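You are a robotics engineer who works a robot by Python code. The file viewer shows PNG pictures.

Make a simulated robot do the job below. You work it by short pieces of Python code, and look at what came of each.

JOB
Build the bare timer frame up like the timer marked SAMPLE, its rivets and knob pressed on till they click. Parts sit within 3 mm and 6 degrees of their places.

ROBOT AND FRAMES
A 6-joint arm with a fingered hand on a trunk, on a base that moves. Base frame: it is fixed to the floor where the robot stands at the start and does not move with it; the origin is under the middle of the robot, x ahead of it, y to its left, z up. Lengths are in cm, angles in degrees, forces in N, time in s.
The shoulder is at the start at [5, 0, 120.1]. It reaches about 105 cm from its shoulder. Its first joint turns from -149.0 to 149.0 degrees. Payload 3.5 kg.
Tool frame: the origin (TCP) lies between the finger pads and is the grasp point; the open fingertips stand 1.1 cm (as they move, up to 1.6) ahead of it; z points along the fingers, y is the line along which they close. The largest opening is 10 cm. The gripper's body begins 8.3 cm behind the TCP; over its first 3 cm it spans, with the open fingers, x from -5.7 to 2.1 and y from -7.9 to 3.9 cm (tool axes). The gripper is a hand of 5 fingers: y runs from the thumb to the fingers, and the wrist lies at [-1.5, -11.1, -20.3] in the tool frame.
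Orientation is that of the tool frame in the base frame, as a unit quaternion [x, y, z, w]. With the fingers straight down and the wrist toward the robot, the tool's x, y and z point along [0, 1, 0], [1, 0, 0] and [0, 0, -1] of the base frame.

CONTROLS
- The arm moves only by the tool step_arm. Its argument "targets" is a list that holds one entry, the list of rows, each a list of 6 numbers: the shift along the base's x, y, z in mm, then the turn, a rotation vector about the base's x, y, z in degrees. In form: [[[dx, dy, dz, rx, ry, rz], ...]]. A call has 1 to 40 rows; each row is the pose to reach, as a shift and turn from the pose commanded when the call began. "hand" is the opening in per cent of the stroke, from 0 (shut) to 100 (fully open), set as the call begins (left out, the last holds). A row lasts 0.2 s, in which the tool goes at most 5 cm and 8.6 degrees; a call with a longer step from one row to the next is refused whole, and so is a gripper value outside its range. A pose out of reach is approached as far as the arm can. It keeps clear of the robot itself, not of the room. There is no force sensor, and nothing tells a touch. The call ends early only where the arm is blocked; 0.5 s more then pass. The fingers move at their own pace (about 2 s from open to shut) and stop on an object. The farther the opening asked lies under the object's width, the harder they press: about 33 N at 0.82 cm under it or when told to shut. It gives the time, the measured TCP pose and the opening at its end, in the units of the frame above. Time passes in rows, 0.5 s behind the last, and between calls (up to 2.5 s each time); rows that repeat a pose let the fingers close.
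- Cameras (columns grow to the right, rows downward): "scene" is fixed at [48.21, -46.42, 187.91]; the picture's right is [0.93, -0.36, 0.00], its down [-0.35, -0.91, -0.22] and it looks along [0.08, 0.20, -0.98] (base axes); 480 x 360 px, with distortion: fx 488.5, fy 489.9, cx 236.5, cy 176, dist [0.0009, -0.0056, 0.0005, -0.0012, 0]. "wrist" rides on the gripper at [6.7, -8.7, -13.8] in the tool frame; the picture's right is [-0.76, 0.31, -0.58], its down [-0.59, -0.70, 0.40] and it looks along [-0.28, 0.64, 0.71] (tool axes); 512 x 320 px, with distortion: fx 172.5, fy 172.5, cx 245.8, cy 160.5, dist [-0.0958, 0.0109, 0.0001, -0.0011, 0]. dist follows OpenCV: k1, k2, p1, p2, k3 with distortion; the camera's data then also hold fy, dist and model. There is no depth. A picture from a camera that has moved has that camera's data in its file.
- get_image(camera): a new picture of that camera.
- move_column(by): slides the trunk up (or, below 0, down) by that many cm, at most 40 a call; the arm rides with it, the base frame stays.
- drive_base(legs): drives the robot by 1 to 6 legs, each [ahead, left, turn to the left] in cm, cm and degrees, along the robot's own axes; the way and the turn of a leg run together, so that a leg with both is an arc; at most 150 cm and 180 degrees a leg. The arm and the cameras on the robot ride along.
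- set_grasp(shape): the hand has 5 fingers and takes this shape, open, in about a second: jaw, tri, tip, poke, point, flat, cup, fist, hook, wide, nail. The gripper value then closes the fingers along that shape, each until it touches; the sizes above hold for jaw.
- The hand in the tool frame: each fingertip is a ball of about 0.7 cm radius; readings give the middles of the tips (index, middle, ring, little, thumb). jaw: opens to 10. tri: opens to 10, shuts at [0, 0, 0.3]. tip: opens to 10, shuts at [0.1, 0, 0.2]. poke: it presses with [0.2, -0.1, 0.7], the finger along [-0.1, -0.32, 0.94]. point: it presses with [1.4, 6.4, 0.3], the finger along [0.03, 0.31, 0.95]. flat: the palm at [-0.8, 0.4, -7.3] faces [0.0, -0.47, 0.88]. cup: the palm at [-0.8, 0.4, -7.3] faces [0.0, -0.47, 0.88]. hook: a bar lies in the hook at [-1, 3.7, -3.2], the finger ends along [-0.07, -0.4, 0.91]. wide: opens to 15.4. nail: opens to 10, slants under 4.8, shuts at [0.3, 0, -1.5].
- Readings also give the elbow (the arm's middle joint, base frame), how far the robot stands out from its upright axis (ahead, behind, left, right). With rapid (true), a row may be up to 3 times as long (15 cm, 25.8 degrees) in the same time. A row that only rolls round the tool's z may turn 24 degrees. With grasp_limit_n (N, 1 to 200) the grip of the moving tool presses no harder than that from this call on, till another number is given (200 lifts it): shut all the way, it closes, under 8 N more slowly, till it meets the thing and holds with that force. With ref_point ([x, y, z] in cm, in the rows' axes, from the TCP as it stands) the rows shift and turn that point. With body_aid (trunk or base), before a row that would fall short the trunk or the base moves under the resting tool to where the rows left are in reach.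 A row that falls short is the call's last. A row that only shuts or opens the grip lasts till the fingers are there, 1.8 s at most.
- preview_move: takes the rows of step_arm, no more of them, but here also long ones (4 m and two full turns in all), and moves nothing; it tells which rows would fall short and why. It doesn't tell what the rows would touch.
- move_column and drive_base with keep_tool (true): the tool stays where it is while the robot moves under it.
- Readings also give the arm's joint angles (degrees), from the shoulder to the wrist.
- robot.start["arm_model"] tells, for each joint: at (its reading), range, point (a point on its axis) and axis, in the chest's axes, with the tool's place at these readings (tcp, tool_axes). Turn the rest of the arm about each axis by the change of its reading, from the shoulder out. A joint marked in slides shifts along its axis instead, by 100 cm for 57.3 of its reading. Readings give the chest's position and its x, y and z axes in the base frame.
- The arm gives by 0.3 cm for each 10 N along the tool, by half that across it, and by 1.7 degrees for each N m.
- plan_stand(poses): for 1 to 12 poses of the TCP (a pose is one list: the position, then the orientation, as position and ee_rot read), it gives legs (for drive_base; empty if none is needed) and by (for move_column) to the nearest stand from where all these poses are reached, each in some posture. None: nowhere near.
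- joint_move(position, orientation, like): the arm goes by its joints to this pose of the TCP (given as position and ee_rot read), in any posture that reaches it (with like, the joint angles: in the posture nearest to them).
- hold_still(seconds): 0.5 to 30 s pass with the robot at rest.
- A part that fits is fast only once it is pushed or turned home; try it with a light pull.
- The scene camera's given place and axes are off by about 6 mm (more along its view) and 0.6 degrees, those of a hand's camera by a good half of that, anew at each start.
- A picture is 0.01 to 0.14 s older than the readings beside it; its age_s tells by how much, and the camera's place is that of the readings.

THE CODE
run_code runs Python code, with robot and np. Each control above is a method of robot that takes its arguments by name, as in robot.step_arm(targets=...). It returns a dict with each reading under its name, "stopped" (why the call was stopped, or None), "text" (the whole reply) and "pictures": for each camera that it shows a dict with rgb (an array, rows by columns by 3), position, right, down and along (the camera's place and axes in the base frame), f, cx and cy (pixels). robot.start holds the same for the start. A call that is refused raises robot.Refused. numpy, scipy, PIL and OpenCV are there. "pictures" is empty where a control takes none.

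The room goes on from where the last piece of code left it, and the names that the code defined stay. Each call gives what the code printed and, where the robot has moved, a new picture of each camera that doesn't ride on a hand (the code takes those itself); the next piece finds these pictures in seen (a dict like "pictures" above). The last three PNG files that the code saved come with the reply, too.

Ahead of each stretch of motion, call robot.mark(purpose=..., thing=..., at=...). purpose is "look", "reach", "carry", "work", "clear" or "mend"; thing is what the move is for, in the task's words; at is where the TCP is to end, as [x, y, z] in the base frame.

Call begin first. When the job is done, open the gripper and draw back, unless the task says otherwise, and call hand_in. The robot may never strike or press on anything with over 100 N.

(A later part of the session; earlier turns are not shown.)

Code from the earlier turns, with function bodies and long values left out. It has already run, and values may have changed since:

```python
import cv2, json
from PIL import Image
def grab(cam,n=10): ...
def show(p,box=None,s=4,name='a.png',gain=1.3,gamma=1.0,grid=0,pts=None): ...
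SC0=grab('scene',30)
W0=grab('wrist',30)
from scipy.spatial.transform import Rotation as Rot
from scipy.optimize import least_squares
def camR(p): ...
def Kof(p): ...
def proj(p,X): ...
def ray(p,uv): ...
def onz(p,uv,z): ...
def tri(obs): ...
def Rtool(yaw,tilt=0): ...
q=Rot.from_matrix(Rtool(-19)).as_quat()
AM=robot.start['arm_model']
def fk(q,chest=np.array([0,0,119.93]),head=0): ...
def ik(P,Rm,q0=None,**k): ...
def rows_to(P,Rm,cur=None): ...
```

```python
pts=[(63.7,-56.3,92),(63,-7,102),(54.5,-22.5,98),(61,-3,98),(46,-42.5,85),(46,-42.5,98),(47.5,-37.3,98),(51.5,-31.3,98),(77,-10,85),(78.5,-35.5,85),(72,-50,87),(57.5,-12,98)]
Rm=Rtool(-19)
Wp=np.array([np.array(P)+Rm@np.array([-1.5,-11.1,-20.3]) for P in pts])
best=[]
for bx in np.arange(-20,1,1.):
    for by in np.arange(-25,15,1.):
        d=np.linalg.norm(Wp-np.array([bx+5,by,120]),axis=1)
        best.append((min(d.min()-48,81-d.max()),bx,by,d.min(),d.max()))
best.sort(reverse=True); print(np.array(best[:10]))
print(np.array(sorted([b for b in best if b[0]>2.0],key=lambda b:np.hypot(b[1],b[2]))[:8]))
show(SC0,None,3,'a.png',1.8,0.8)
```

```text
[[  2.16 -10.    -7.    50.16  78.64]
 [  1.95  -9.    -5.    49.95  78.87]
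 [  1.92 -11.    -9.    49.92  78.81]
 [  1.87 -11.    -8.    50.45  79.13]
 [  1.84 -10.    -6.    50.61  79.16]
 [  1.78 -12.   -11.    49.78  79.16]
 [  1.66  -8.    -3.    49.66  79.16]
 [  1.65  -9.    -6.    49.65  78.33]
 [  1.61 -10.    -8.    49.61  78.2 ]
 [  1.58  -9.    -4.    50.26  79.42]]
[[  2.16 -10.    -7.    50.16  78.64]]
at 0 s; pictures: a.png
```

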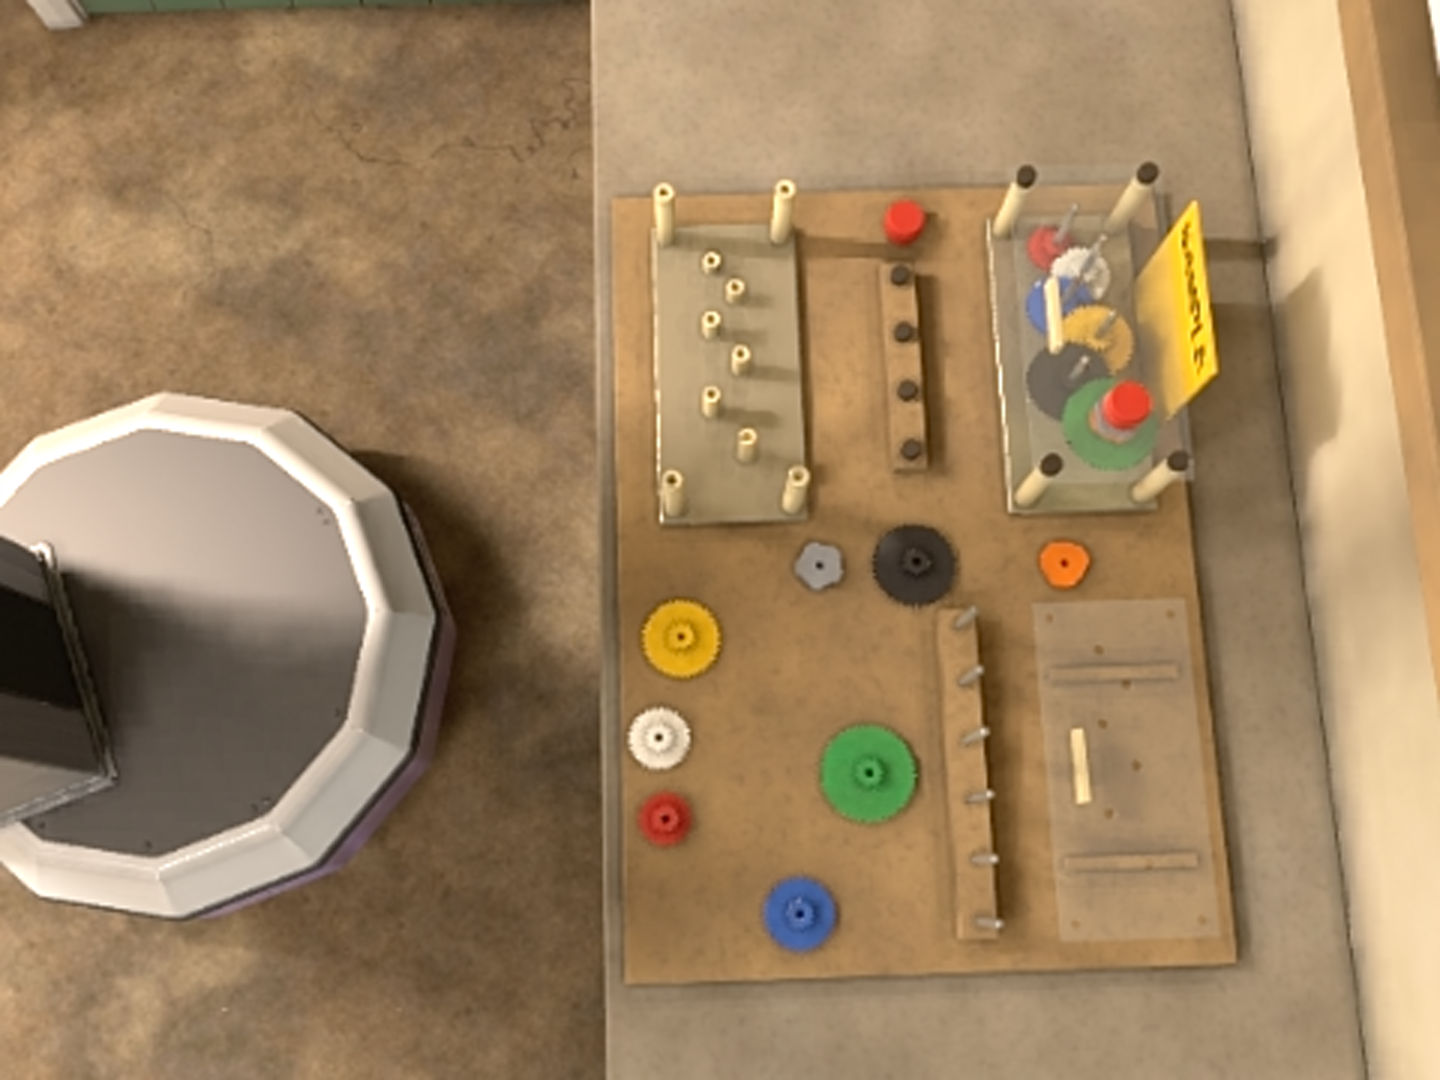

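```python
robot.mark(purpose='reach',thing='first axle pin',at=[63.7,-56.3,92])
r=robot.drive_base(legs=[[-10,-7,0]]); print(r['text'])
r=robot.set_grasp(shape='tip'); print(r['text'])
W1=grab('wrist',12); show(W1,None,3,'a.png',1.5,0.9)
print({k:v for k,v in W1.items() if k!='rgb'})
```

```text
time_s: 1.6
position: [13.17, -64.18, 103.64]
ee_rot: [0.707, 0.707, 0.001, 0.0]
grip_width: 10.0
shape: jaw
fingertips: [[0.59, 5.5, -0.06], [-1.06, 5.76, 0.39], [-2.81, 5.62, -0.05], [-4.35, 5.32, -2.1], [0.02, -5.8, 0.31]]
joint angles: [83.3, 93.8, 0.0, 6.4, 36.8, -89.1, -82.3]
elbow: [0.82, -55.66, 123.17]
trunk travel left (down, up): [-69.6, 1.4]
robot x, y, heading: [-9.74, -6.79, -0.1]
stands out: [31.0, 33.9, 32.0, 63.5]
chest position: [-9.75, -7.02, 120.08]
chest axes: [[1.0, -0.0001, 0.0005], [0.0001, 1.0, 0.0009], [-0.0005, -0.0009, 1.0]]
time_s: 2.5
position: [13.21, -64.14, 103.65]
ee_rot: [0.707, 0.707, 0.001, 0.0]
grip_width: 10.0
shape: tip
fingertips: [[-0.01, 5.52, -0.07], [-0.87, -1.13, -2.9], [-2.39, -1.47, -3.64], [-3.52, -1.38, -4.21], [0.02, -5.8, 0.31]]
joint angles: [83.3, 93.8, 0.0, 6.4, 36.7, -89.1, -82.3]
elbow: [0.95, -55.75, 123.49]
trunk travel left (down, up): [-69.6, 1.4]
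robot x, y, heading: [-9.72, -6.77, -0.1]
stands out: [31.0, 33.9, 32.0, 63.4]
chest position: [-9.71, -6.98, 120.08]
chest axes: [[1.0, 0.0, 0.0004], [0.0, 1.0, 0.0007], [-0.0004, -0.0007, 1.0]]
{'position': array([  4.5 , -57.33, 117.57]), 'right': array([ 0.3 , -0.76,  0.58]), 'down': array([-0.7 , -0.59, -0.4 ]), 'along': array([ 0.64, -0.28, -0.71]), 'f': 172.5, 'cx': 245.8, 'cy': 160.5, 'fy': 172.5, 'dist': array([-0.1 ,  0.01,  0.  , -0.  ,  0.  ]), 'model': 'radial', 'age_s': 0.078}
at 2 s; pictures: scene, a.png
```

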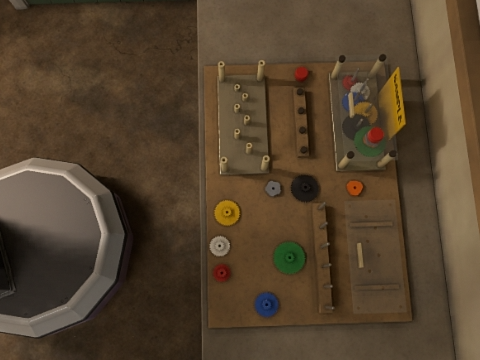

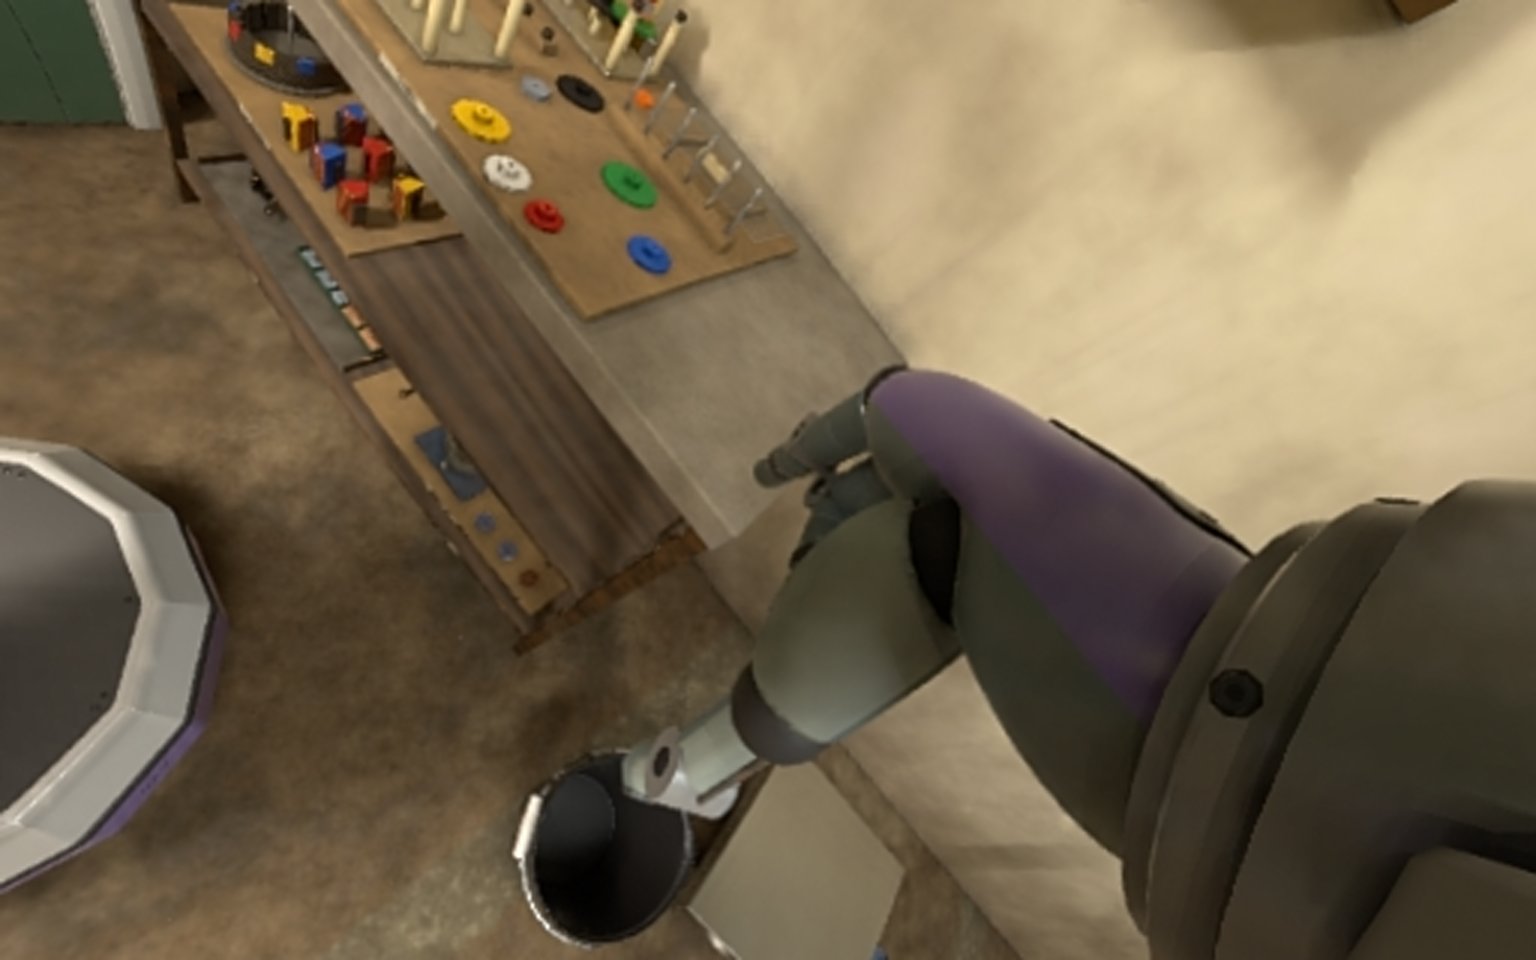

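```python
from scipy.spatial.transform import Slerp
ST={'cmdP':np.array(r['position'],float),'cmdR':Rtool(0),'last':r}
LOG=[]
def meas(r=None):
    r=r or ST['last']; return np.array(r['position'],float),Rot.from_quat(r['ee_rot']).as_matrix()
def send(poses,hand=None,**kw):
    P0,R0=ST['cmdP'],ST['cmdR']
    rows=[[float(v) for v in np.r_[(np.array(P)-P0)*10,np.degrees(Rot.from_matrix(R@R0.T).as_rotvec())]] for P,R in poses]
    if hand is not None: kw['hand']=hand
    r=robot.step_arm(targets=[rows],**kw)
    ST['last']=r; ST['cmdP']=np.array(poses[-1][0],float); ST['cmdR']=poses[-1][1]
    P,R=meas(r); e=np.degrees(Rot.from_matrix(R@ST['cmdR'].T).as_rotvec())
    print('t',r['time_s'],'pos',P,'err',P-ST['cmdP'],'rot',e,'w',r['grip_width'],'stopped',r['stopped'])
    if r['stopped']: print(r['text'])
    LOG.append((ST['cmdP'].copy(),ST['cmdR'].copy(),r))
    return r
def path(wps,v=4.0,w=7.0,blend=2.0,vend=None):
    # smooth path through waypoints [(P,R)], eased at both ends; v in cm per row
    Ps=[ST['cmdP']]+[np.array(p,float) for p,_ in wps]; Rs=[ST['cmdR']]+[R for _,R in wps]
    L=[max(np.linalg.norm(Ps[i+1]-Ps[i]),np.degrees(Rot.from_matrix(Rs[i+1]@Rs[i].T).magnitude())*v/w,1e-4) for i in range(len(wps))]
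    s=np.r_[0,np.cumsum(L)]; T=s[-1]; sl=Slerp(s,Rot.from_matrix(np.array(Rs)))
    n=max(1,int(np.ceil(T/v))+(2 if T>1.5*v else (1 if T>0.5*v else 0)))
    wt=np.ones(n)
    if n>=5: wt[0]=wt[-1]=0.3; wt[1]=wt[-2]=0.7
    elif n>=3: wt[0]=wt[-1]=0.5
    ss=np.cumsum(wt)/wt.sum()*T; ss[-1]=T
    return [(np.array([np.interp(x,s,[p[k] for p in Ps]) for k in range(3)]),sl(min(x,T)).as_matrix()) for x in ss]
def move(P,R=None,hand=None,v=4.0,via=(),**kw):
    R=ST['cmdR'] if R is None else R
    wps=[(w if isinstance(w,tuple) and len(w)==2 else (w,R)) for w in via]+[(P,R)]
    return send(path(wps,v),hand,**kw)
VW={'W0':W0,'W1':W1}
W0['tcp']=meas(robot.start); W1['tcp']=meas(r)
def wv(name,n=12):
    p=grab('wrist',n); p['tcp']=meas(); p['cmd']=(ST['cmdP'].copy(),ST['cmdR'].copy()); p['tips']=np.array(ST['last']['fingertips']); VW[name]=p; return p
YAW=-19.
move((52,-38,101),Rtool(YAW),hand=30)
p=wv('W2'); show(p,None,3,'a.png',1.5,0.9)
print(ST['last']['text'])
```

```text
t 6.8 pos [ 52.08 -38.03 101.1 ] err [ 0.08 -0.03  0.1 ] rot [-0.07  0.09 -0.12] w 3.17 stopped None
time_s: 6.8
position: [52.08, -38.03, 101.1]
ee_rot: [0.815, 0.58, -0.001, 0.0]
grip_width: 3.17
shape: tip
fingertips: [[0.02, 2.22, 0.4], [-0.86, -1.24, -3.19], [-2.34, -1.7, -4.09], [-3.29, -1.57, -4.94], [0.02, -2.32, 0.25]]
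joint angles: [32.2, 91.6, 0.0, 3.5, 9.4, -55.8, -15.9]
elbow: [32.85, -30.65, 121.41]
joints allow a turn about the tool's z of: [130.0, -110.0]
trunk travel left (down, up): [-69.6, 1.4]
robot x, y, heading: [-9.72, -6.78, -0.1]
stands out: [66.0, 33.9, 32.0, 37.7]
chest position: [-9.8, -6.98, 119.97]
chest axes: [[1.0, 0.0, -0.0005], [0.0, 1.0, 0.0001], [0.0005, -0.0001, 1.0]]
at 7 s; pictures: scene, a.png
```

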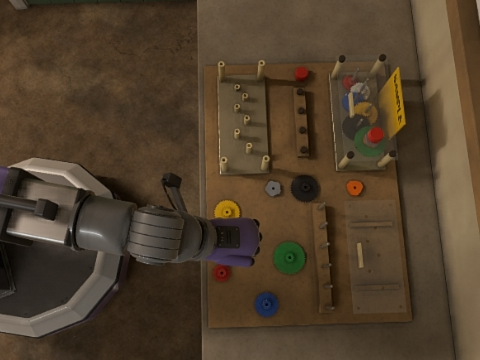

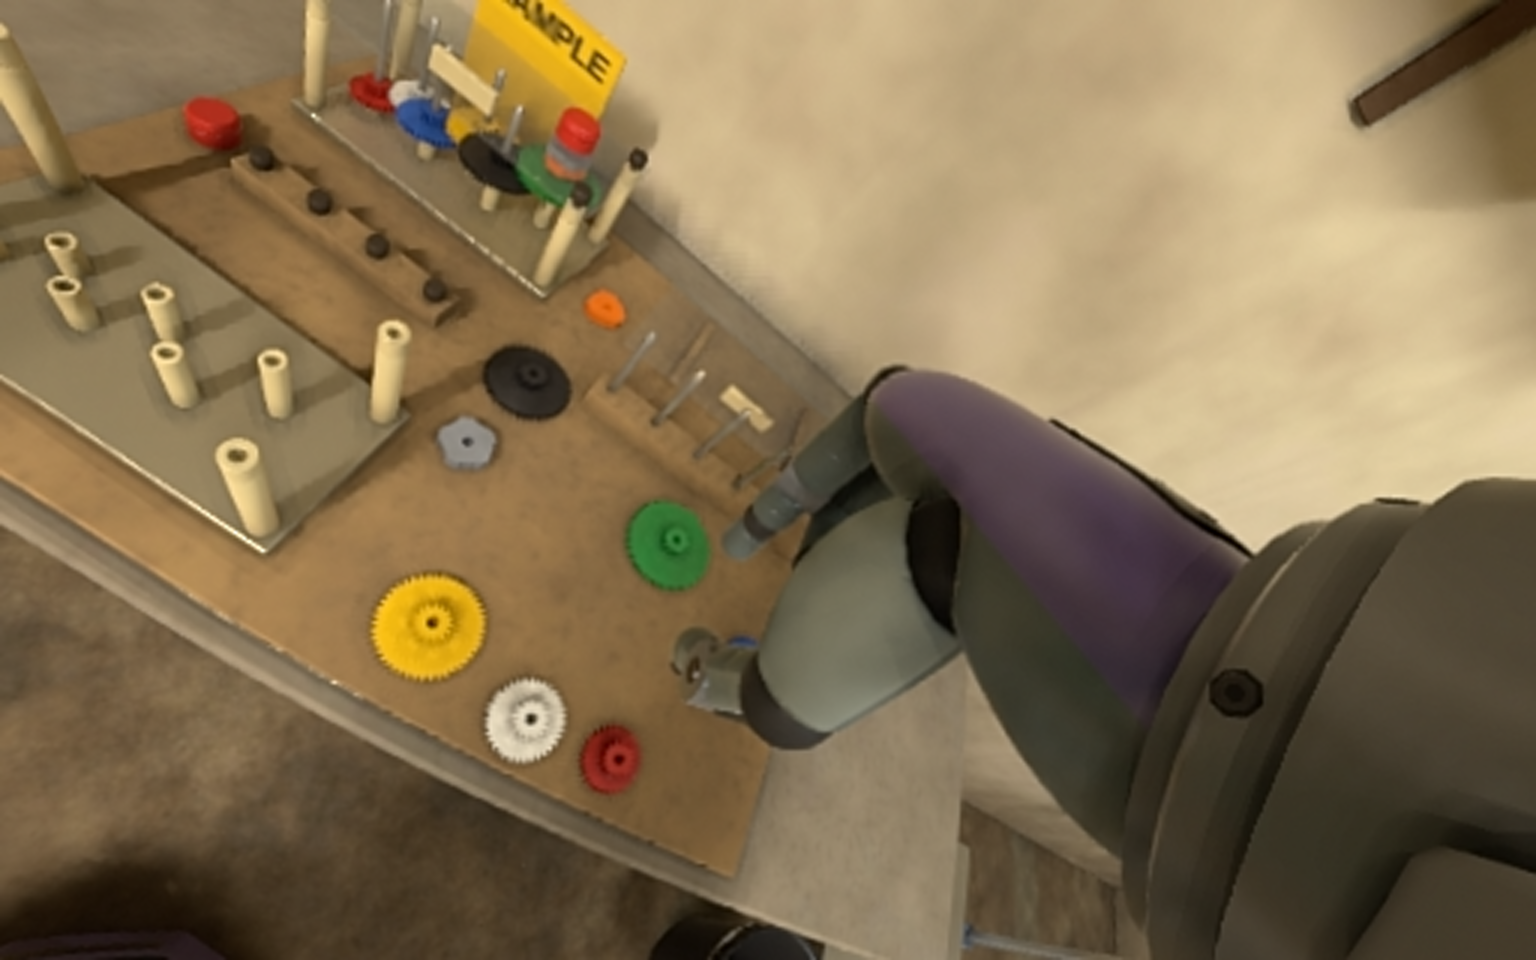

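```python
robot.mark(purpose='reach',thing='first axle pin',at=[69.8,-37.6,92])
move((69.8,-37.6,96.5),Rtool(YAW))
p=wv('W3'); show(p,None,3,'a.png',1.3,0.9)
show(p,(90,0,250,110),9,'b.png',1.3,0.9,10)
```

```text
t 9.2 pos [ 69.91 -37.61  96.57] err [ 0.11 -0.01  0.07] rot [-0.07  0.09 -0.12] w 3.17 stopped None
at 9 s; pictures: scene, a.png, b.png
```

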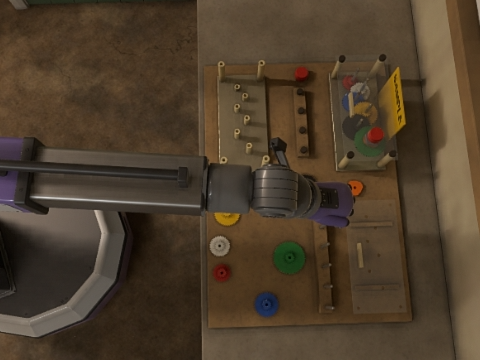

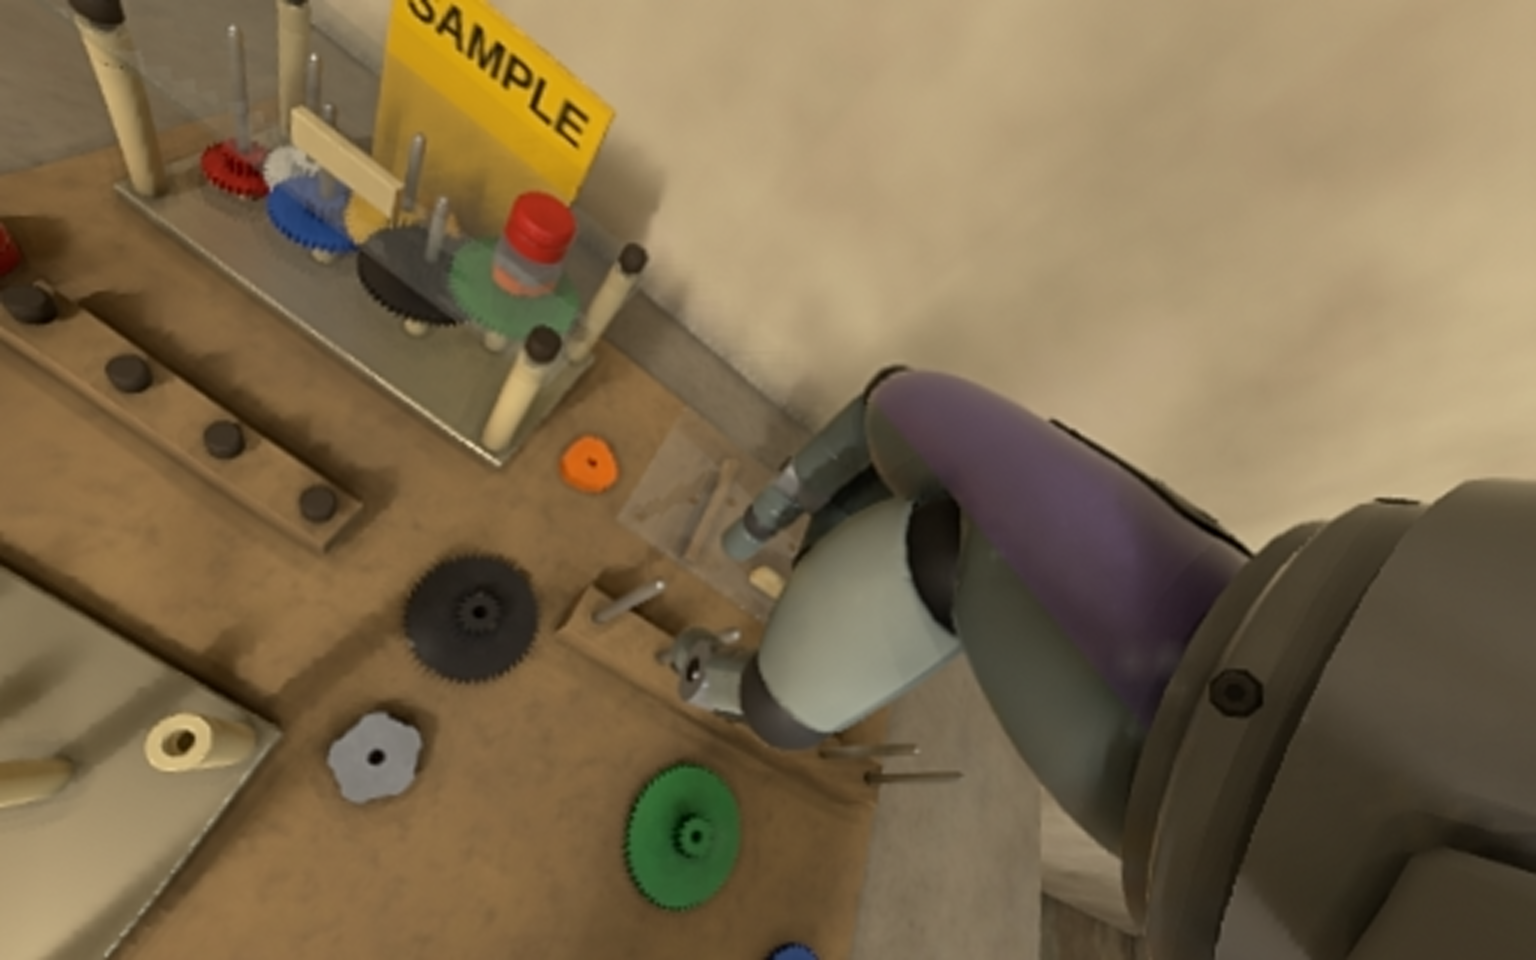

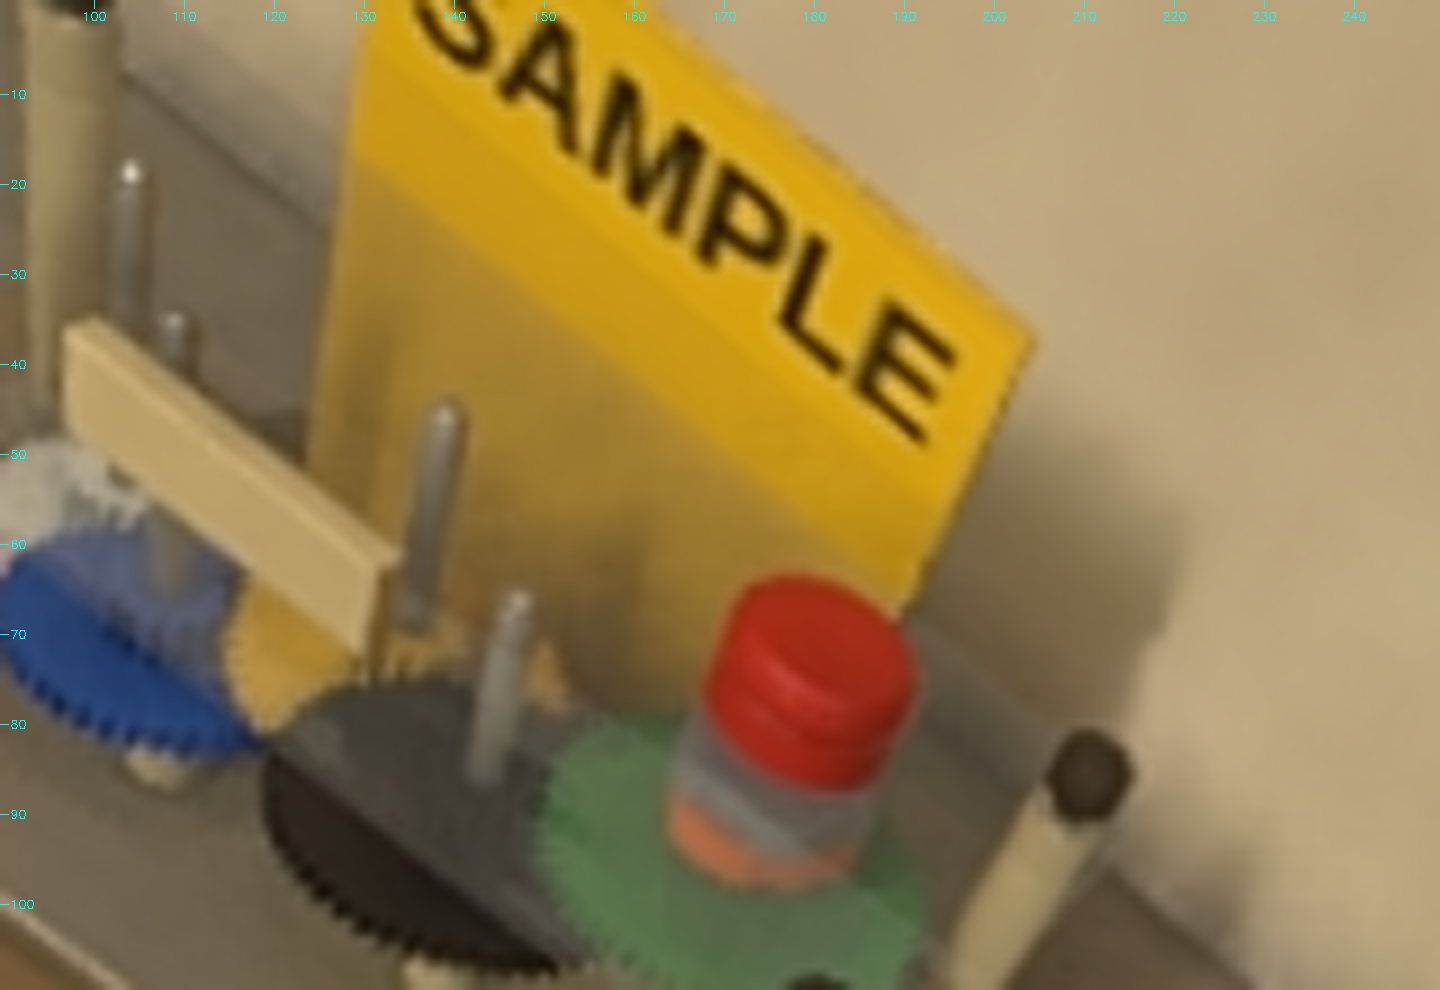

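```python
def lum(p): return p['rgb'].max(2).astype(float)
def dark(p,uv,r=3,sign=1,s0=1.3):
    L=lum(p);u,v=uv
    for it in range(2):
        x,y=np.meshgrid(np.arange(int(round(u))-r-1,int(round(u))+r+2),np.arange(int(round(v))-r-1,int(round(v))+r+2))
        m=(np.hypot(x-u,y-v)<=r)&(x>=0)&(y>=0)&(x<L.shape[1])&(y<L.shape[0]);x=x[m];y=y[m];I=L[y,x]
        def f(a): return a[2]-sign*a[3]*np.exp(-(((x-a[0])**2+(y-a[1])**2)/(2*a[4]**2))**1.3)-I
        a=least_squares(f,[u,v,np.median(I),np.ptp(I),s0]).x;u,v=a[:2]
    return np.array([u,v])
OBS={}  # (view,name)->(uv,sigma)
VW['S0']=SC0
def addobs(view,d,r=3,sig=0.25,refine=True):
    for n,uv in d.items():
        q=dark(VW[view],uv,r) if refine else np.array(uv,float)
        if np.linalg.norm(q-uv)>2: print('far',view,n,uv,q)
        OBS[(view,n)]=(q,sig)
def montage(view,names=None,half=12,s=8,name='a.png',ncol=7,gain=1.4,extra=None):
    p=VW[view];tiles=[]
    for (v,n),(uv,sg) in OBS.items():
        if v!=view or (names and n not in names): continue
        im=cv2.getRectSubPix(p['rgb'].astype(np.float32),(2*half+1,2*half+1),(float(round(uv[0])),float(round(uv[1]))))
        c=np.clip(cv2.resize(im,None,fx=s,fy=s,interpolation=cv2.INTER_CUBIC)*gain,0,255).astype(np.uint8).copy()
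        X=(uv-np.round(uv)+half+.5)*s-.5
        cv2.drawMarker(c,(int(round(X[0])),int(round(X[1]))),(255,0,255),cv2.MARKER_CROSS,9,1)
        cv2.putText(c,n,(2,12),0,0.45,(0,255,255),1);tiles.append(c)
    while len(tiles)%ncol: tiles.append(np.zeros_like(tiles[0]))
    Image.fromarray(np.vstack([np.hstack(tiles[i:i+ncol]) for i in range(0,len(tiles),ncol)])).save(name)
addobs('S0',dict(yellow=(226.5,211.7),white=(219,245.3),red=(221.3,272.3),green=(289.2,257),blue=(266,304),gray=(272.7,188),black=(305,186.5),orange=(354.2,187),
  pFL=(220.7,63.6),pFR=(261.1,62.5),pNL=(223.4,159.5),pNR=(265.5,158.2),b1=(236.6,86.3),b2=(244.5,95.2),b3=(236.5,105.8),b4=(246.3,117.5),b5=(236.6,130.8),b6=(248.5,145)),r=2,sig=0.2)
t=lambda x,y:((x+.5)/3-.5,(y+.5)/3-.5)
addobs('W2',dict(yellow=t(432,622),white=t(531,719),red=t(619,759),green=t(676,540),gray=t(467,441),black=t(533,373)),r=3)
addobs('W3',dict(green=t(696,836),gray=t(376,757),black=t(479,611),orange=t(591,463)),r=3)
addobs('W0',dict(yellow=(159.5,63),white=(169.5,84.3),red=(183.5,101.3)),r=2,sig=0.5)
montage('S0',half=8,s=10,name='a.png',ncol=9)
show(VW['W2'],(0,60,160,190),9,'b.png',1.2,0.9,10)
show(VW['W3'],(0,80,160,290),7,'c.png',1.2,0.9,10)
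```

```text
far S0 orange (354.2, 187) [355.64 195.03]
at 9 s; pictures: a.png, b.png, c.png
```

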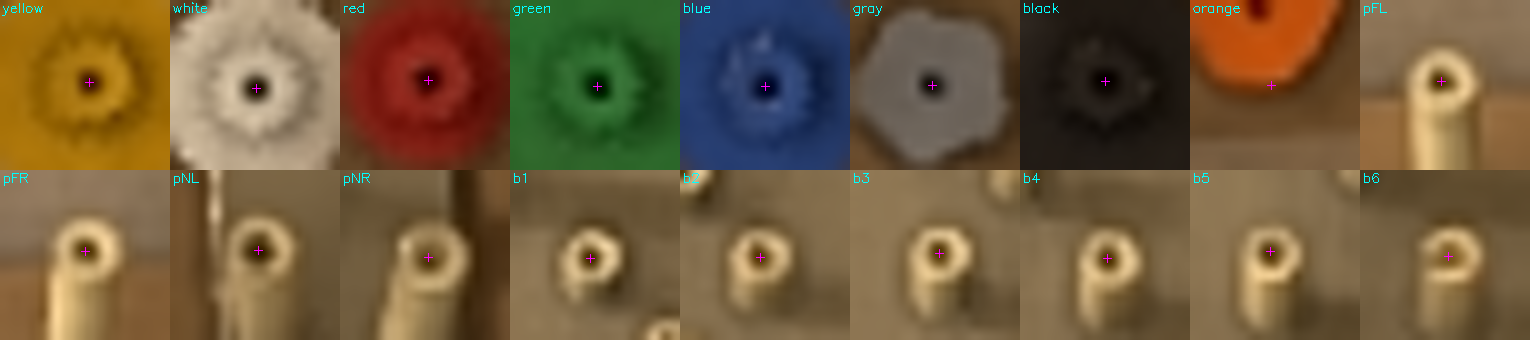

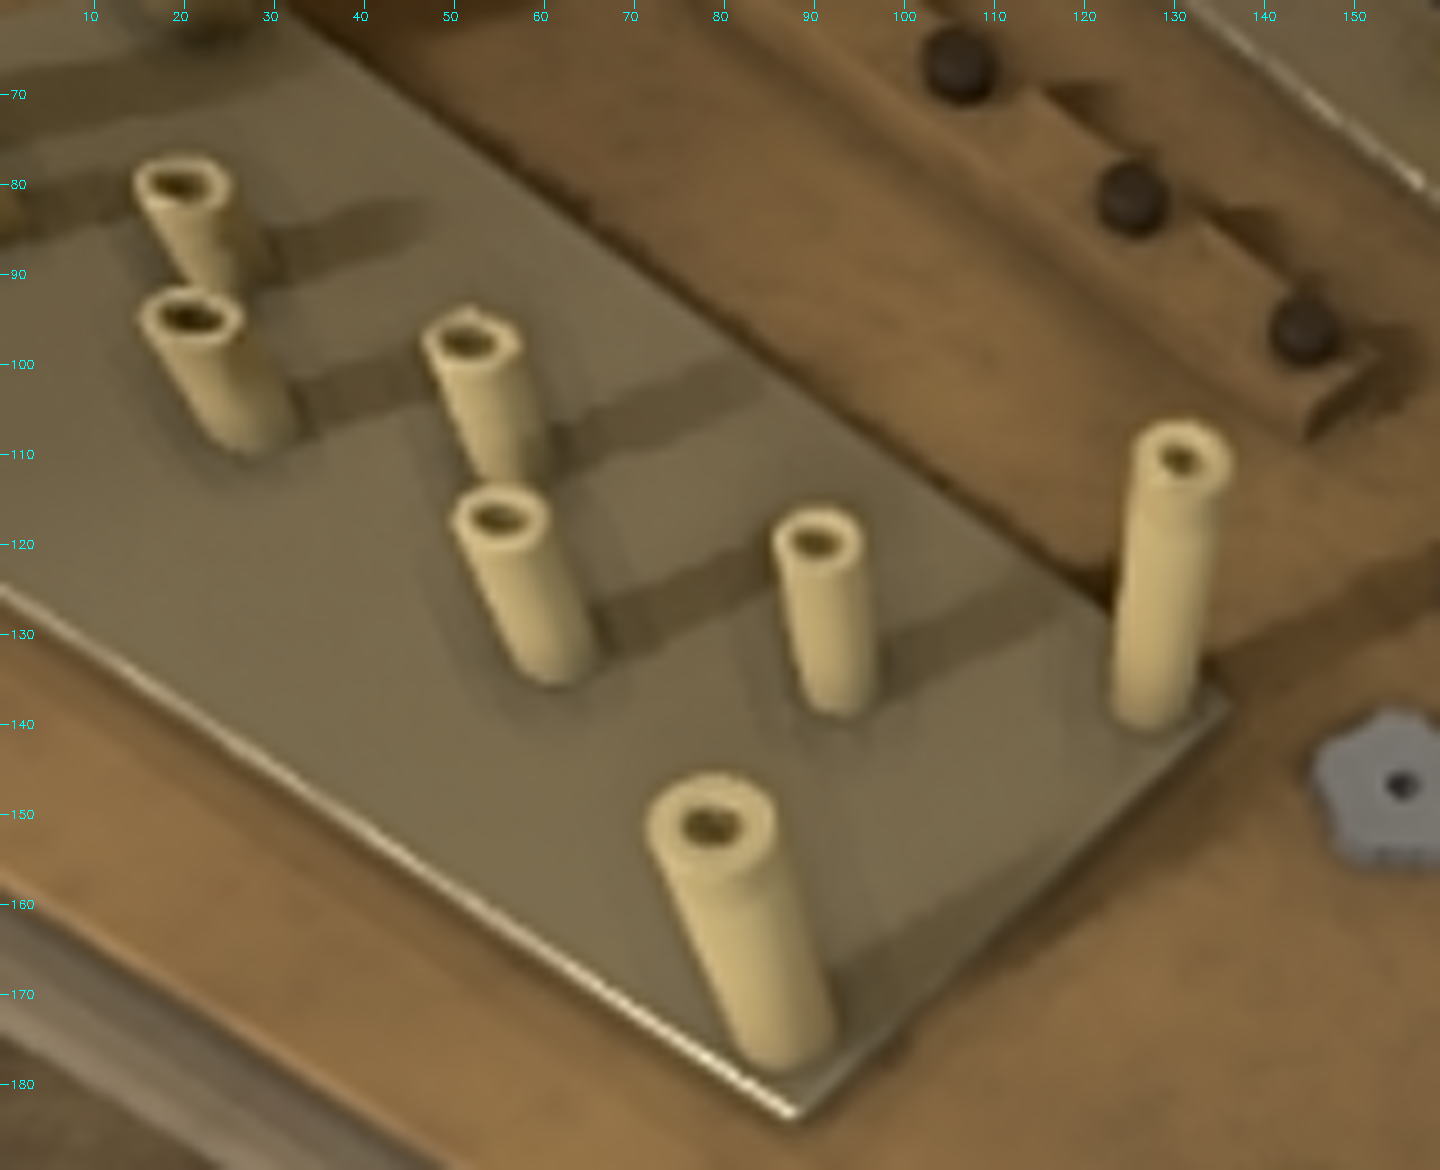

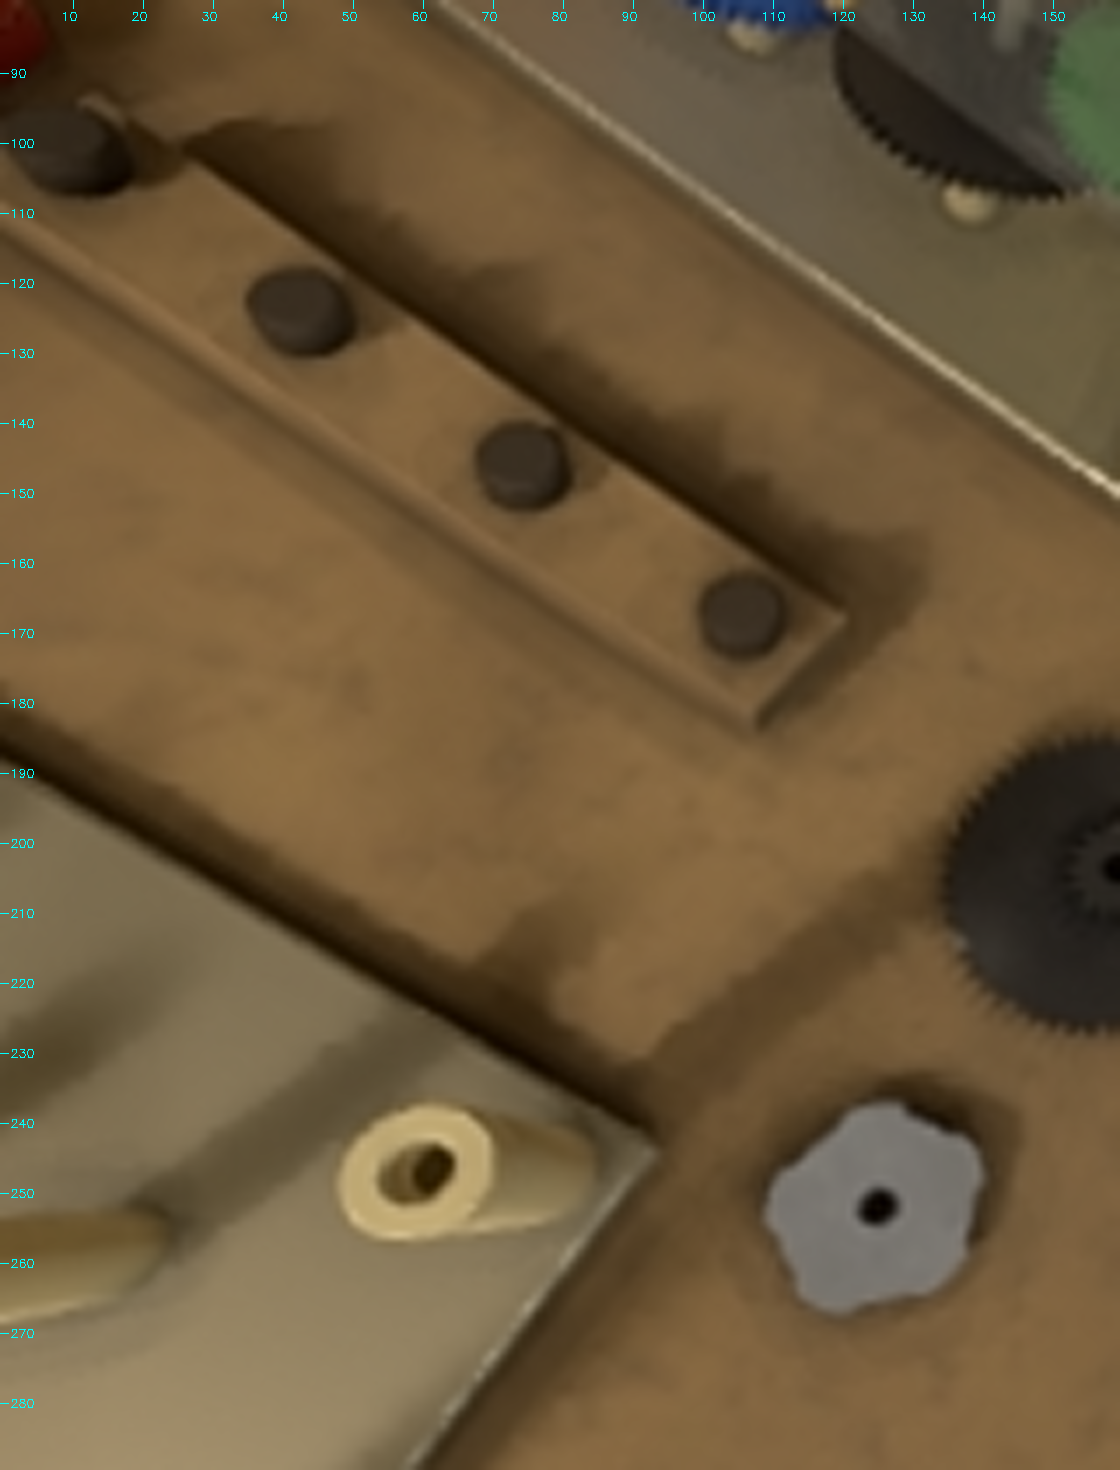

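```python
def blob(p,uv,r,thr=None,chan=None):
    L=(p['rgb'][...,0] if chan is None else chan).astype(float);u,v=uv
    for it in range(3):
        y,x=np.mgrid[0:L.shape[0],0:L.shape[1]];d=np.hypot(x-u,y-v)
        bg=np.percentile(L[(d>r-1)&(d<=r+1)],35);fg=np.median(L[d<max(1.2,r*0.35)])
        w=np.clip(((bg-L)/(bg-fg)-0.3)/0.4,0,1)*(d<=r)
        u,v=(w*x).sum()/w.sum(),(w*y).sum()/w.sum()
    return np.array([u,v])
def addblob(view,d,r,sig=0.3):
    for n,uv in d.items():
        q=blob(VW[view],uv,r)
        if np.linalg.norm(q-uv)>1.5: print('far',view,n,uv,q)
        OBS[(view,n)]=(q,sig)
addblob('S0',dict(orange=(354.2,187)),2.5,0.2)
addblob('S0',dict(r1=(299.6,91.2),r2=(300.8,110.3),r3=(302,129.7),r4=(303.2,149.4),sNL=(350,154.4),sNR=(392.2,153.2),sFL=(341.6,58.3),sFR=(382,57)),5)
addblob('W2',dict(b2=(19.5,80),b3=(21,95),b4=(51.7,97.4),b5=(55,117.3),b6=(90.2,119.8),pNL=(78.7,151.3),pNR=(130.5,110.6)),4.2)
addblob('W2',dict(r1=t(262,157),r2=(106.2,66.8),r3=(125.3,81.8),r4=(144.5,96.2),sNL=t(581,195),sNR=t(638,159)),6,0.4)
addblob('W3',dict(r2=(42.5,124),r3=(74.3,146),r4=(105.6,167.5)),9,0.4)
addblob('W3',dict(sNL=t(542,344),sNR=t(632,258)),7,0.4)
addobs('W3',dict(pNR=(59,247.2)),refine=False,sig=0.3)
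addobs('W0',dict(green=(215,84),blue=(222.5,112),gray=(178,49.3),pNL=(143.7,10.7),r4=(183,28.3),r3=(175.5,19.2),r2=(167.5,9.8),sNL=(216,17),sNR=(231.5,20)),refine=False,sig=0.6)
montage('W2',name='a.png');montage('W3',name='b.png')
CAL={'s':np.zeros(6),'w':np.zeros(6)}; PT={}; DV={}
def cam(view,s=None,w=None,dv=None):
    p=VW[view] if isinstance(view,str) else view
    s=CAL['s'] if s is None else s; w=CAL['w'] if w is None else w
    q={k:p[k] for k in('f','fy','cx','cy','dist')};R=camR(p);c=np.array(p['position'],float)
    if p['f']>300:
        R2=R@Rot.from_rotvec(np.radians(s[3:])).as_matrix();c2=c+R@s[:3]
    else:
        if dv is None: dv=DV.get(view,np.zeros(6)) if isinstance(view,str) else np.zeros(6)
        R2=R@Rot.from_rotvec(np.radians(w[3:])).as_matrix();c2=c+R@w[:3]
        D=Rot.from_rotvec(np.radians(dv[3:])).as_matrix();T=p['tcp'][0]
        R2=D@R2;c2=T+D@(c2-T)+dv[:3]
    q.update(position=c2,right=R2[:,0],down=R2[:,1],along=R2[:,2]);return q
EXTRA=[]
def BA(verbose=True,sp=0.03,sr=0.06):
    from collections import Counter
    cnt=Counter(n for v,n in OBS); names=[n for n in cnt if cnt[n]>=2]
    views=sorted({v for v,n in OBS if n in names}); wviews=[v for v in views if VW[v]['f']<300]
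    for n in names:
        if n not in PT: PT[n]=tri([(cam(v),OBS[(v,m)][0]) for v,m in OBS if m==n])[0]
    x0=np.r_[CAL['s'],CAL['w'],np.concatenate([DV.get(v,np.zeros(6)) for v in wviews]),np.concatenate([PT[n] for n in names])]
    grp={v:[n for (vv,n) in OBS if vv==v and n in names] for v in views}
    o=12+6*len(wviews); ni={n:i for i,n in enumerate(names)}
    def f(x,det=False):
        X=x[o:].reshape(-1,3);res=[x[:3]/np.array([.4,.4,.8]),x[3:6]/.45,x[6:9]/.25,x[9:12]/.3];D={}
        for v in views:
            dv=None
            if v in wviews:
                i=12+6*wviews.index(v);dv=x[i:i+6];k=3 if v=='W0' else 1;res+=[dv[:3]/sp/k,dv[3:]/sr]
            c=cam(v,x[:6],x[6:12],dv);e=proj(c,X[[ni[n] for n in grp[v]]])-np.array([OBS[(v,n)][0] for n in grp[v]])
            D[v]=e;res.append((e/np.array([OBS[(v,n)][1] for n in grp[v]])[:,None]).ravel())
        Pd={n:X[ni[n]] for n in names}
        for g in EXTRA: res.append(np.atleast_1d(g(Pd,x[:6],x[6:12])))
        return D if det else np.concatenate(res)
    r=least_squares(f,x0,loss='soft_l1',f_scale=2.0);x=r.x
    CAL['s']=x[:6];CAL['w']=x[6:12]
    for i,v in enumerate(wviews): DV[v]=x[12+6*i:18+6*i]
    for n in names: PT[n]=x[o+3*ni[n]:o+3*ni[n]+3]
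    cov=np.linalg.inv(r.J.T@r.J);sd=np.sqrt(np.diag(cov))
    print('cost',2*r.cost,'dof',len(r.fun)-len(x));print('scene',CAL['s'],sd[:6]);print('wrist',CAL['w'],sd[6:12])
    if verbose:
        D=f(x,True)
        for v in views: print(v,DV.get(v),'rms',np.sqrt((D[v]**2).mean()).round(2),[(n,e.round(1)) for n,e in zip(grp[v],D[v]) if np.linalg.norm(e)>2.5*OBS[(v,n)][1]])
        for n in names: print(n,PT[n],sd[o+3*ni[n]:o+3*ni[n]+3])
BA()
```

```text
far W3 r4 (105.6, 167.5) [107.4  166.24]
Traceback (most recent call last):
  File "code11", line 68, in <module>
    BA()
    ~~^^
  File "code11", line 62, in BA
    cov=np.linalg.inv(r.J.T@r.J);sd=np.sqrt(np.diag(cov))
                      ^^^
AttributeError: J
at 9 s; pictures: a.png, b.png
```

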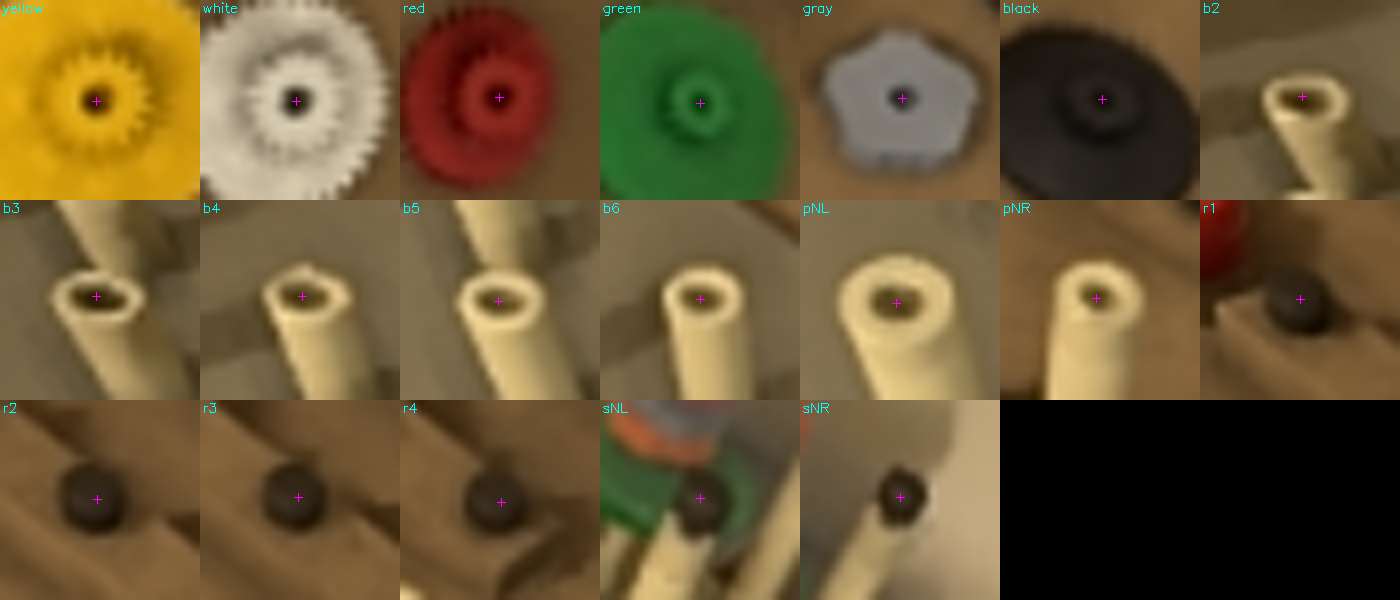

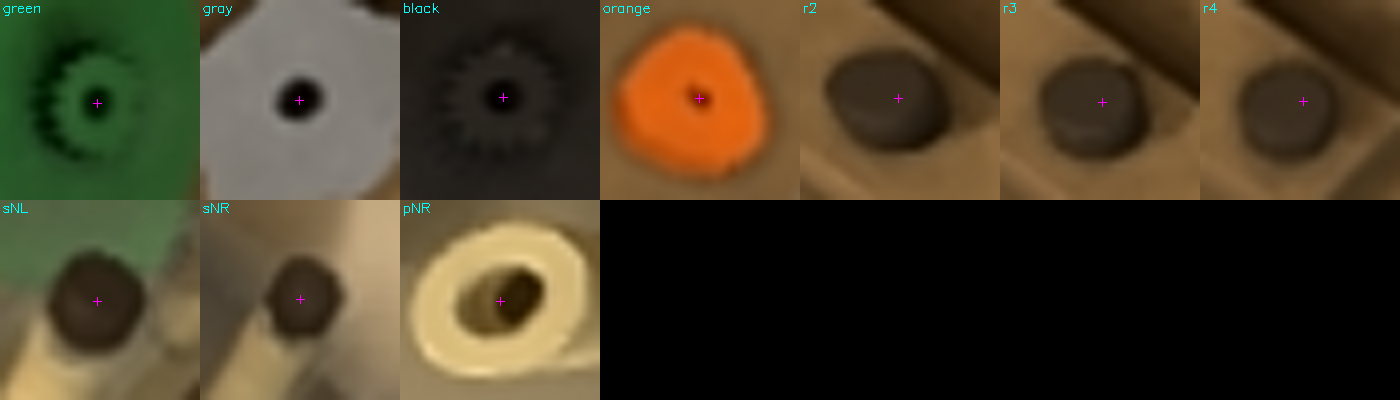

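```python
addobs('W3',dict(r2=(42.5,124),r3=(74.3,146),r4=(105.6,167.5)),refine=False,sig=0.35)
addobs('W2',dict(r2=(106.2,66.8),r3=(125.3,81.8),r4=(144.5,96.2)),refine=False,sig=0.35)
addobs('S0',dict(r1=(299.6,91.2),r2=(300.8,110.3),r3=(302,129.7),r4=(303.2,149.4)),refine=False,sig=0.25)
import inspect
def BA(verbose=True,sp=0.03,sr=0.06):
    from collections import Counter
    cnt=Counter(n for v,n in OBS); names=[n for n in cnt if cnt[n]>=2]
    views=sorted({v for v,n in OBS if n in names}); wviews=[v for v in views if VW[v]['f']<300]
    for n in names:
        if n not in PT: PT[n]=tri([(cam(v),OBS[(v,m)][0]) for v,m in OBS if m==n])[0]
    x0=np.r_[CAL['s'],CAL['w'],np.concatenate([DV.get(v,np.zeros(6)) for v in wviews]),np.concatenate([PT[n] for n in names])]
    grp={v:[n for (vv,n) in OBS if vv==v and n in names] for v in views}
    o=12+6*len(wviews); ni={n:i for i,n in enumerate(names)}
    UV={v:np.array([OBS[(v,n)][0] for n in grp[v]]) for v in views};SG={v:np.array([OBS[(v,n)][1] for n in grp[v]])[:,None] for v in views};IX={v:[ni[n] for n in grp[v]] for v in views}
    def f(x,det=False):
        X=x[o:].reshape(-1,3);res=[x[:3]/np.array([.4,.4,.8]),x[3:6]/.45,x[6:9]/.25,x[9:12]/.3];D={}
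        for v in views:
            dv=None
            if v in wviews:
                i=12+6*wviews.index(v);dv=x[i:i+6];k=3 if v=='W0' else 1;res+=[dv[:3]/sp/k,dv[3:]/sr]
            c=cam(v,x[:6],x[6:12],dv);e=proj(c,X[IX[v]])-UV[v]
            D[v]=e;res.append((e/SG[v]).ravel())
        Pd={n:X[ni[n]] for n in names}
        for g in EXTRA: res.append(np.atleast_1d(g(Pd,x[:6],x[6:12])))
        return D if det else np.concatenate(res)
    r=least_squares(f,x0,loss='soft_l1',f_scale=2.0);x=r.x
    CAL['s']=x[:6];CAL['w']=x[6:12]
    for i,v in enumerate(wviews): DV[v]=x[12+6*i:18+6*i]
    for n in names: PT[n]=x[o+3*ni[n]:o+3*ni[n]+3]
    cov=np.linalg.inv(r.jac.T@r.jac);sd=np.sqrt(np.diag(cov))
    print('cost',2*r.cost,'dof',len(r.fun)-len(x));print('scene',CAL['s'],sd[:6]);print('wrist',CAL['w'],sd[6:12])
    if verbose:
        D=f(x,True)
        for v in views: print(v,DV.get(v),'rms',np.sqrt((D[v]**2).mean()).round(2),[(n,e.round(1)) for n,e in zip(grp[v],D[v]) if np.linalg.norm(e)>2.5*OBS[(v,n)][1]])
        for n in names: print(n,PT[n],sd[o+3*ni[n]:o+3*ni[n]+3])
BA()
def sphere_outline(c,X,r,n=24):
    d=X-c['position'];d/=np.linalg.norm(d);a=np.cross(d,[0,0,1.]);a/=np.linalg.norm(a);b=np.cross(d,a)
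    return proj(c,[X+r*(np.cos(t)*a+np.sin(t)*b) for t in np.linspace(0,2*np.pi,n,endpoint=False)])
def tipsw(view):
    p=VW[view];P,R=p['tcp'];return P+p['tips']@R.T
c=cam('W3',dv=np.zeros(6));T=tipsw('W3')
show(VW['W3'],(190,150,280,250),12,'a.png',1.5,0.9,10,pts=np.r_[sphere_outline(c,T[0],.7),sphere_outline(c,T[4],.7)])
c=cam('W2',dv=np.zeros(6));T=tipsw('W2')
show(VW['W2'],(190,150,280,250),12,'b.png',1.5,0.9,10,pts=np.r_[sphere_outline(c,T[0],.7),sphere_outline(c,T[4],.7)])
```

```text
cost 15.097575049255838 dof 61
scene [ 0.04 -0.17  0.5   0.39  0.25  0.4 ] [0.32 0.33 0.31 0.22 0.19 0.14]
wrist [ 0.06  0.13 -0.06 -0.06  0.1   0.01] [0.23 0.22 0.23 0.12 0.2  0.18]
S0 None rms 0.05 []
W0 [ 0.01 -0.04 -0.02 -0.01  0.   -0.  ] rms 0.29 []
W2 [0.   0.   0.01 0.01 0.   0.  ] rms 0.1 []
W3 [-0.   -0.   -0.01  0.   -0.   -0.  ] rms 0.06 []
yellow [ 52.35 -30.72  84.53] [0.23 0.27 0.3 ]
white [ 48.4  -36.79  84.59] [0.22 0.27 0.29]
red [ 46.83 -42.14  84.58] [0.22 0.27 0.28]
green [ 61.14 -44.34  84.61] [0.22 0.26 0.28]
blue [ 53.11 -51.36  84.56] [0.22 0.27 0.36]
gray [ 63.58 -29.43  83.9 ] [0.23 0.27 0.28]
black [ 70.06 -31.81  84.61] [0.23 0.26 0.29]
orange [ 80.07 -35.67  84.11] [0.24 0.26 0.31]
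pNL [ 55.29 -21.66  91.72] [0.23 0.26 0.3 ]
pNR [ 63.36 -24.5   91.75] [0.22 0.25 0.27]
b2 [65.33 -8.18 86.08] [0.25 0.29 0.33]
b3 [ 62.67 -10.07  86.67] [0.25 0.29 0.33]
b4 [ 63.62 -13.5   87.24] [0.24 0.28 0.32]
b5 [ 60.5  -15.74  87.83] [0.24 0.27 0.32]
b6 [ 61.57 -19.82  88.54] [0.24 0.27 0.31]
r1 [ 77.31 -11.44  85.26] [0.27 0.28 0.35]
r2 [ 75.79 -15.68  85.25] [0.25 0.28 0.32]
r3 [ 74.34 -19.89  85.17] [0.24 0.27 0.32]
r4 [ 72.79 -24.14  85.28] [0.24 0.26 0.31]
sNL [ 79.37 -30.13  92.84] [0.24 0.24 0.29]
sNR [ 87.53 -32.96  92.69] [0.25 0.24 0.29]
at 9 s; pictures: a.png, b.png
```

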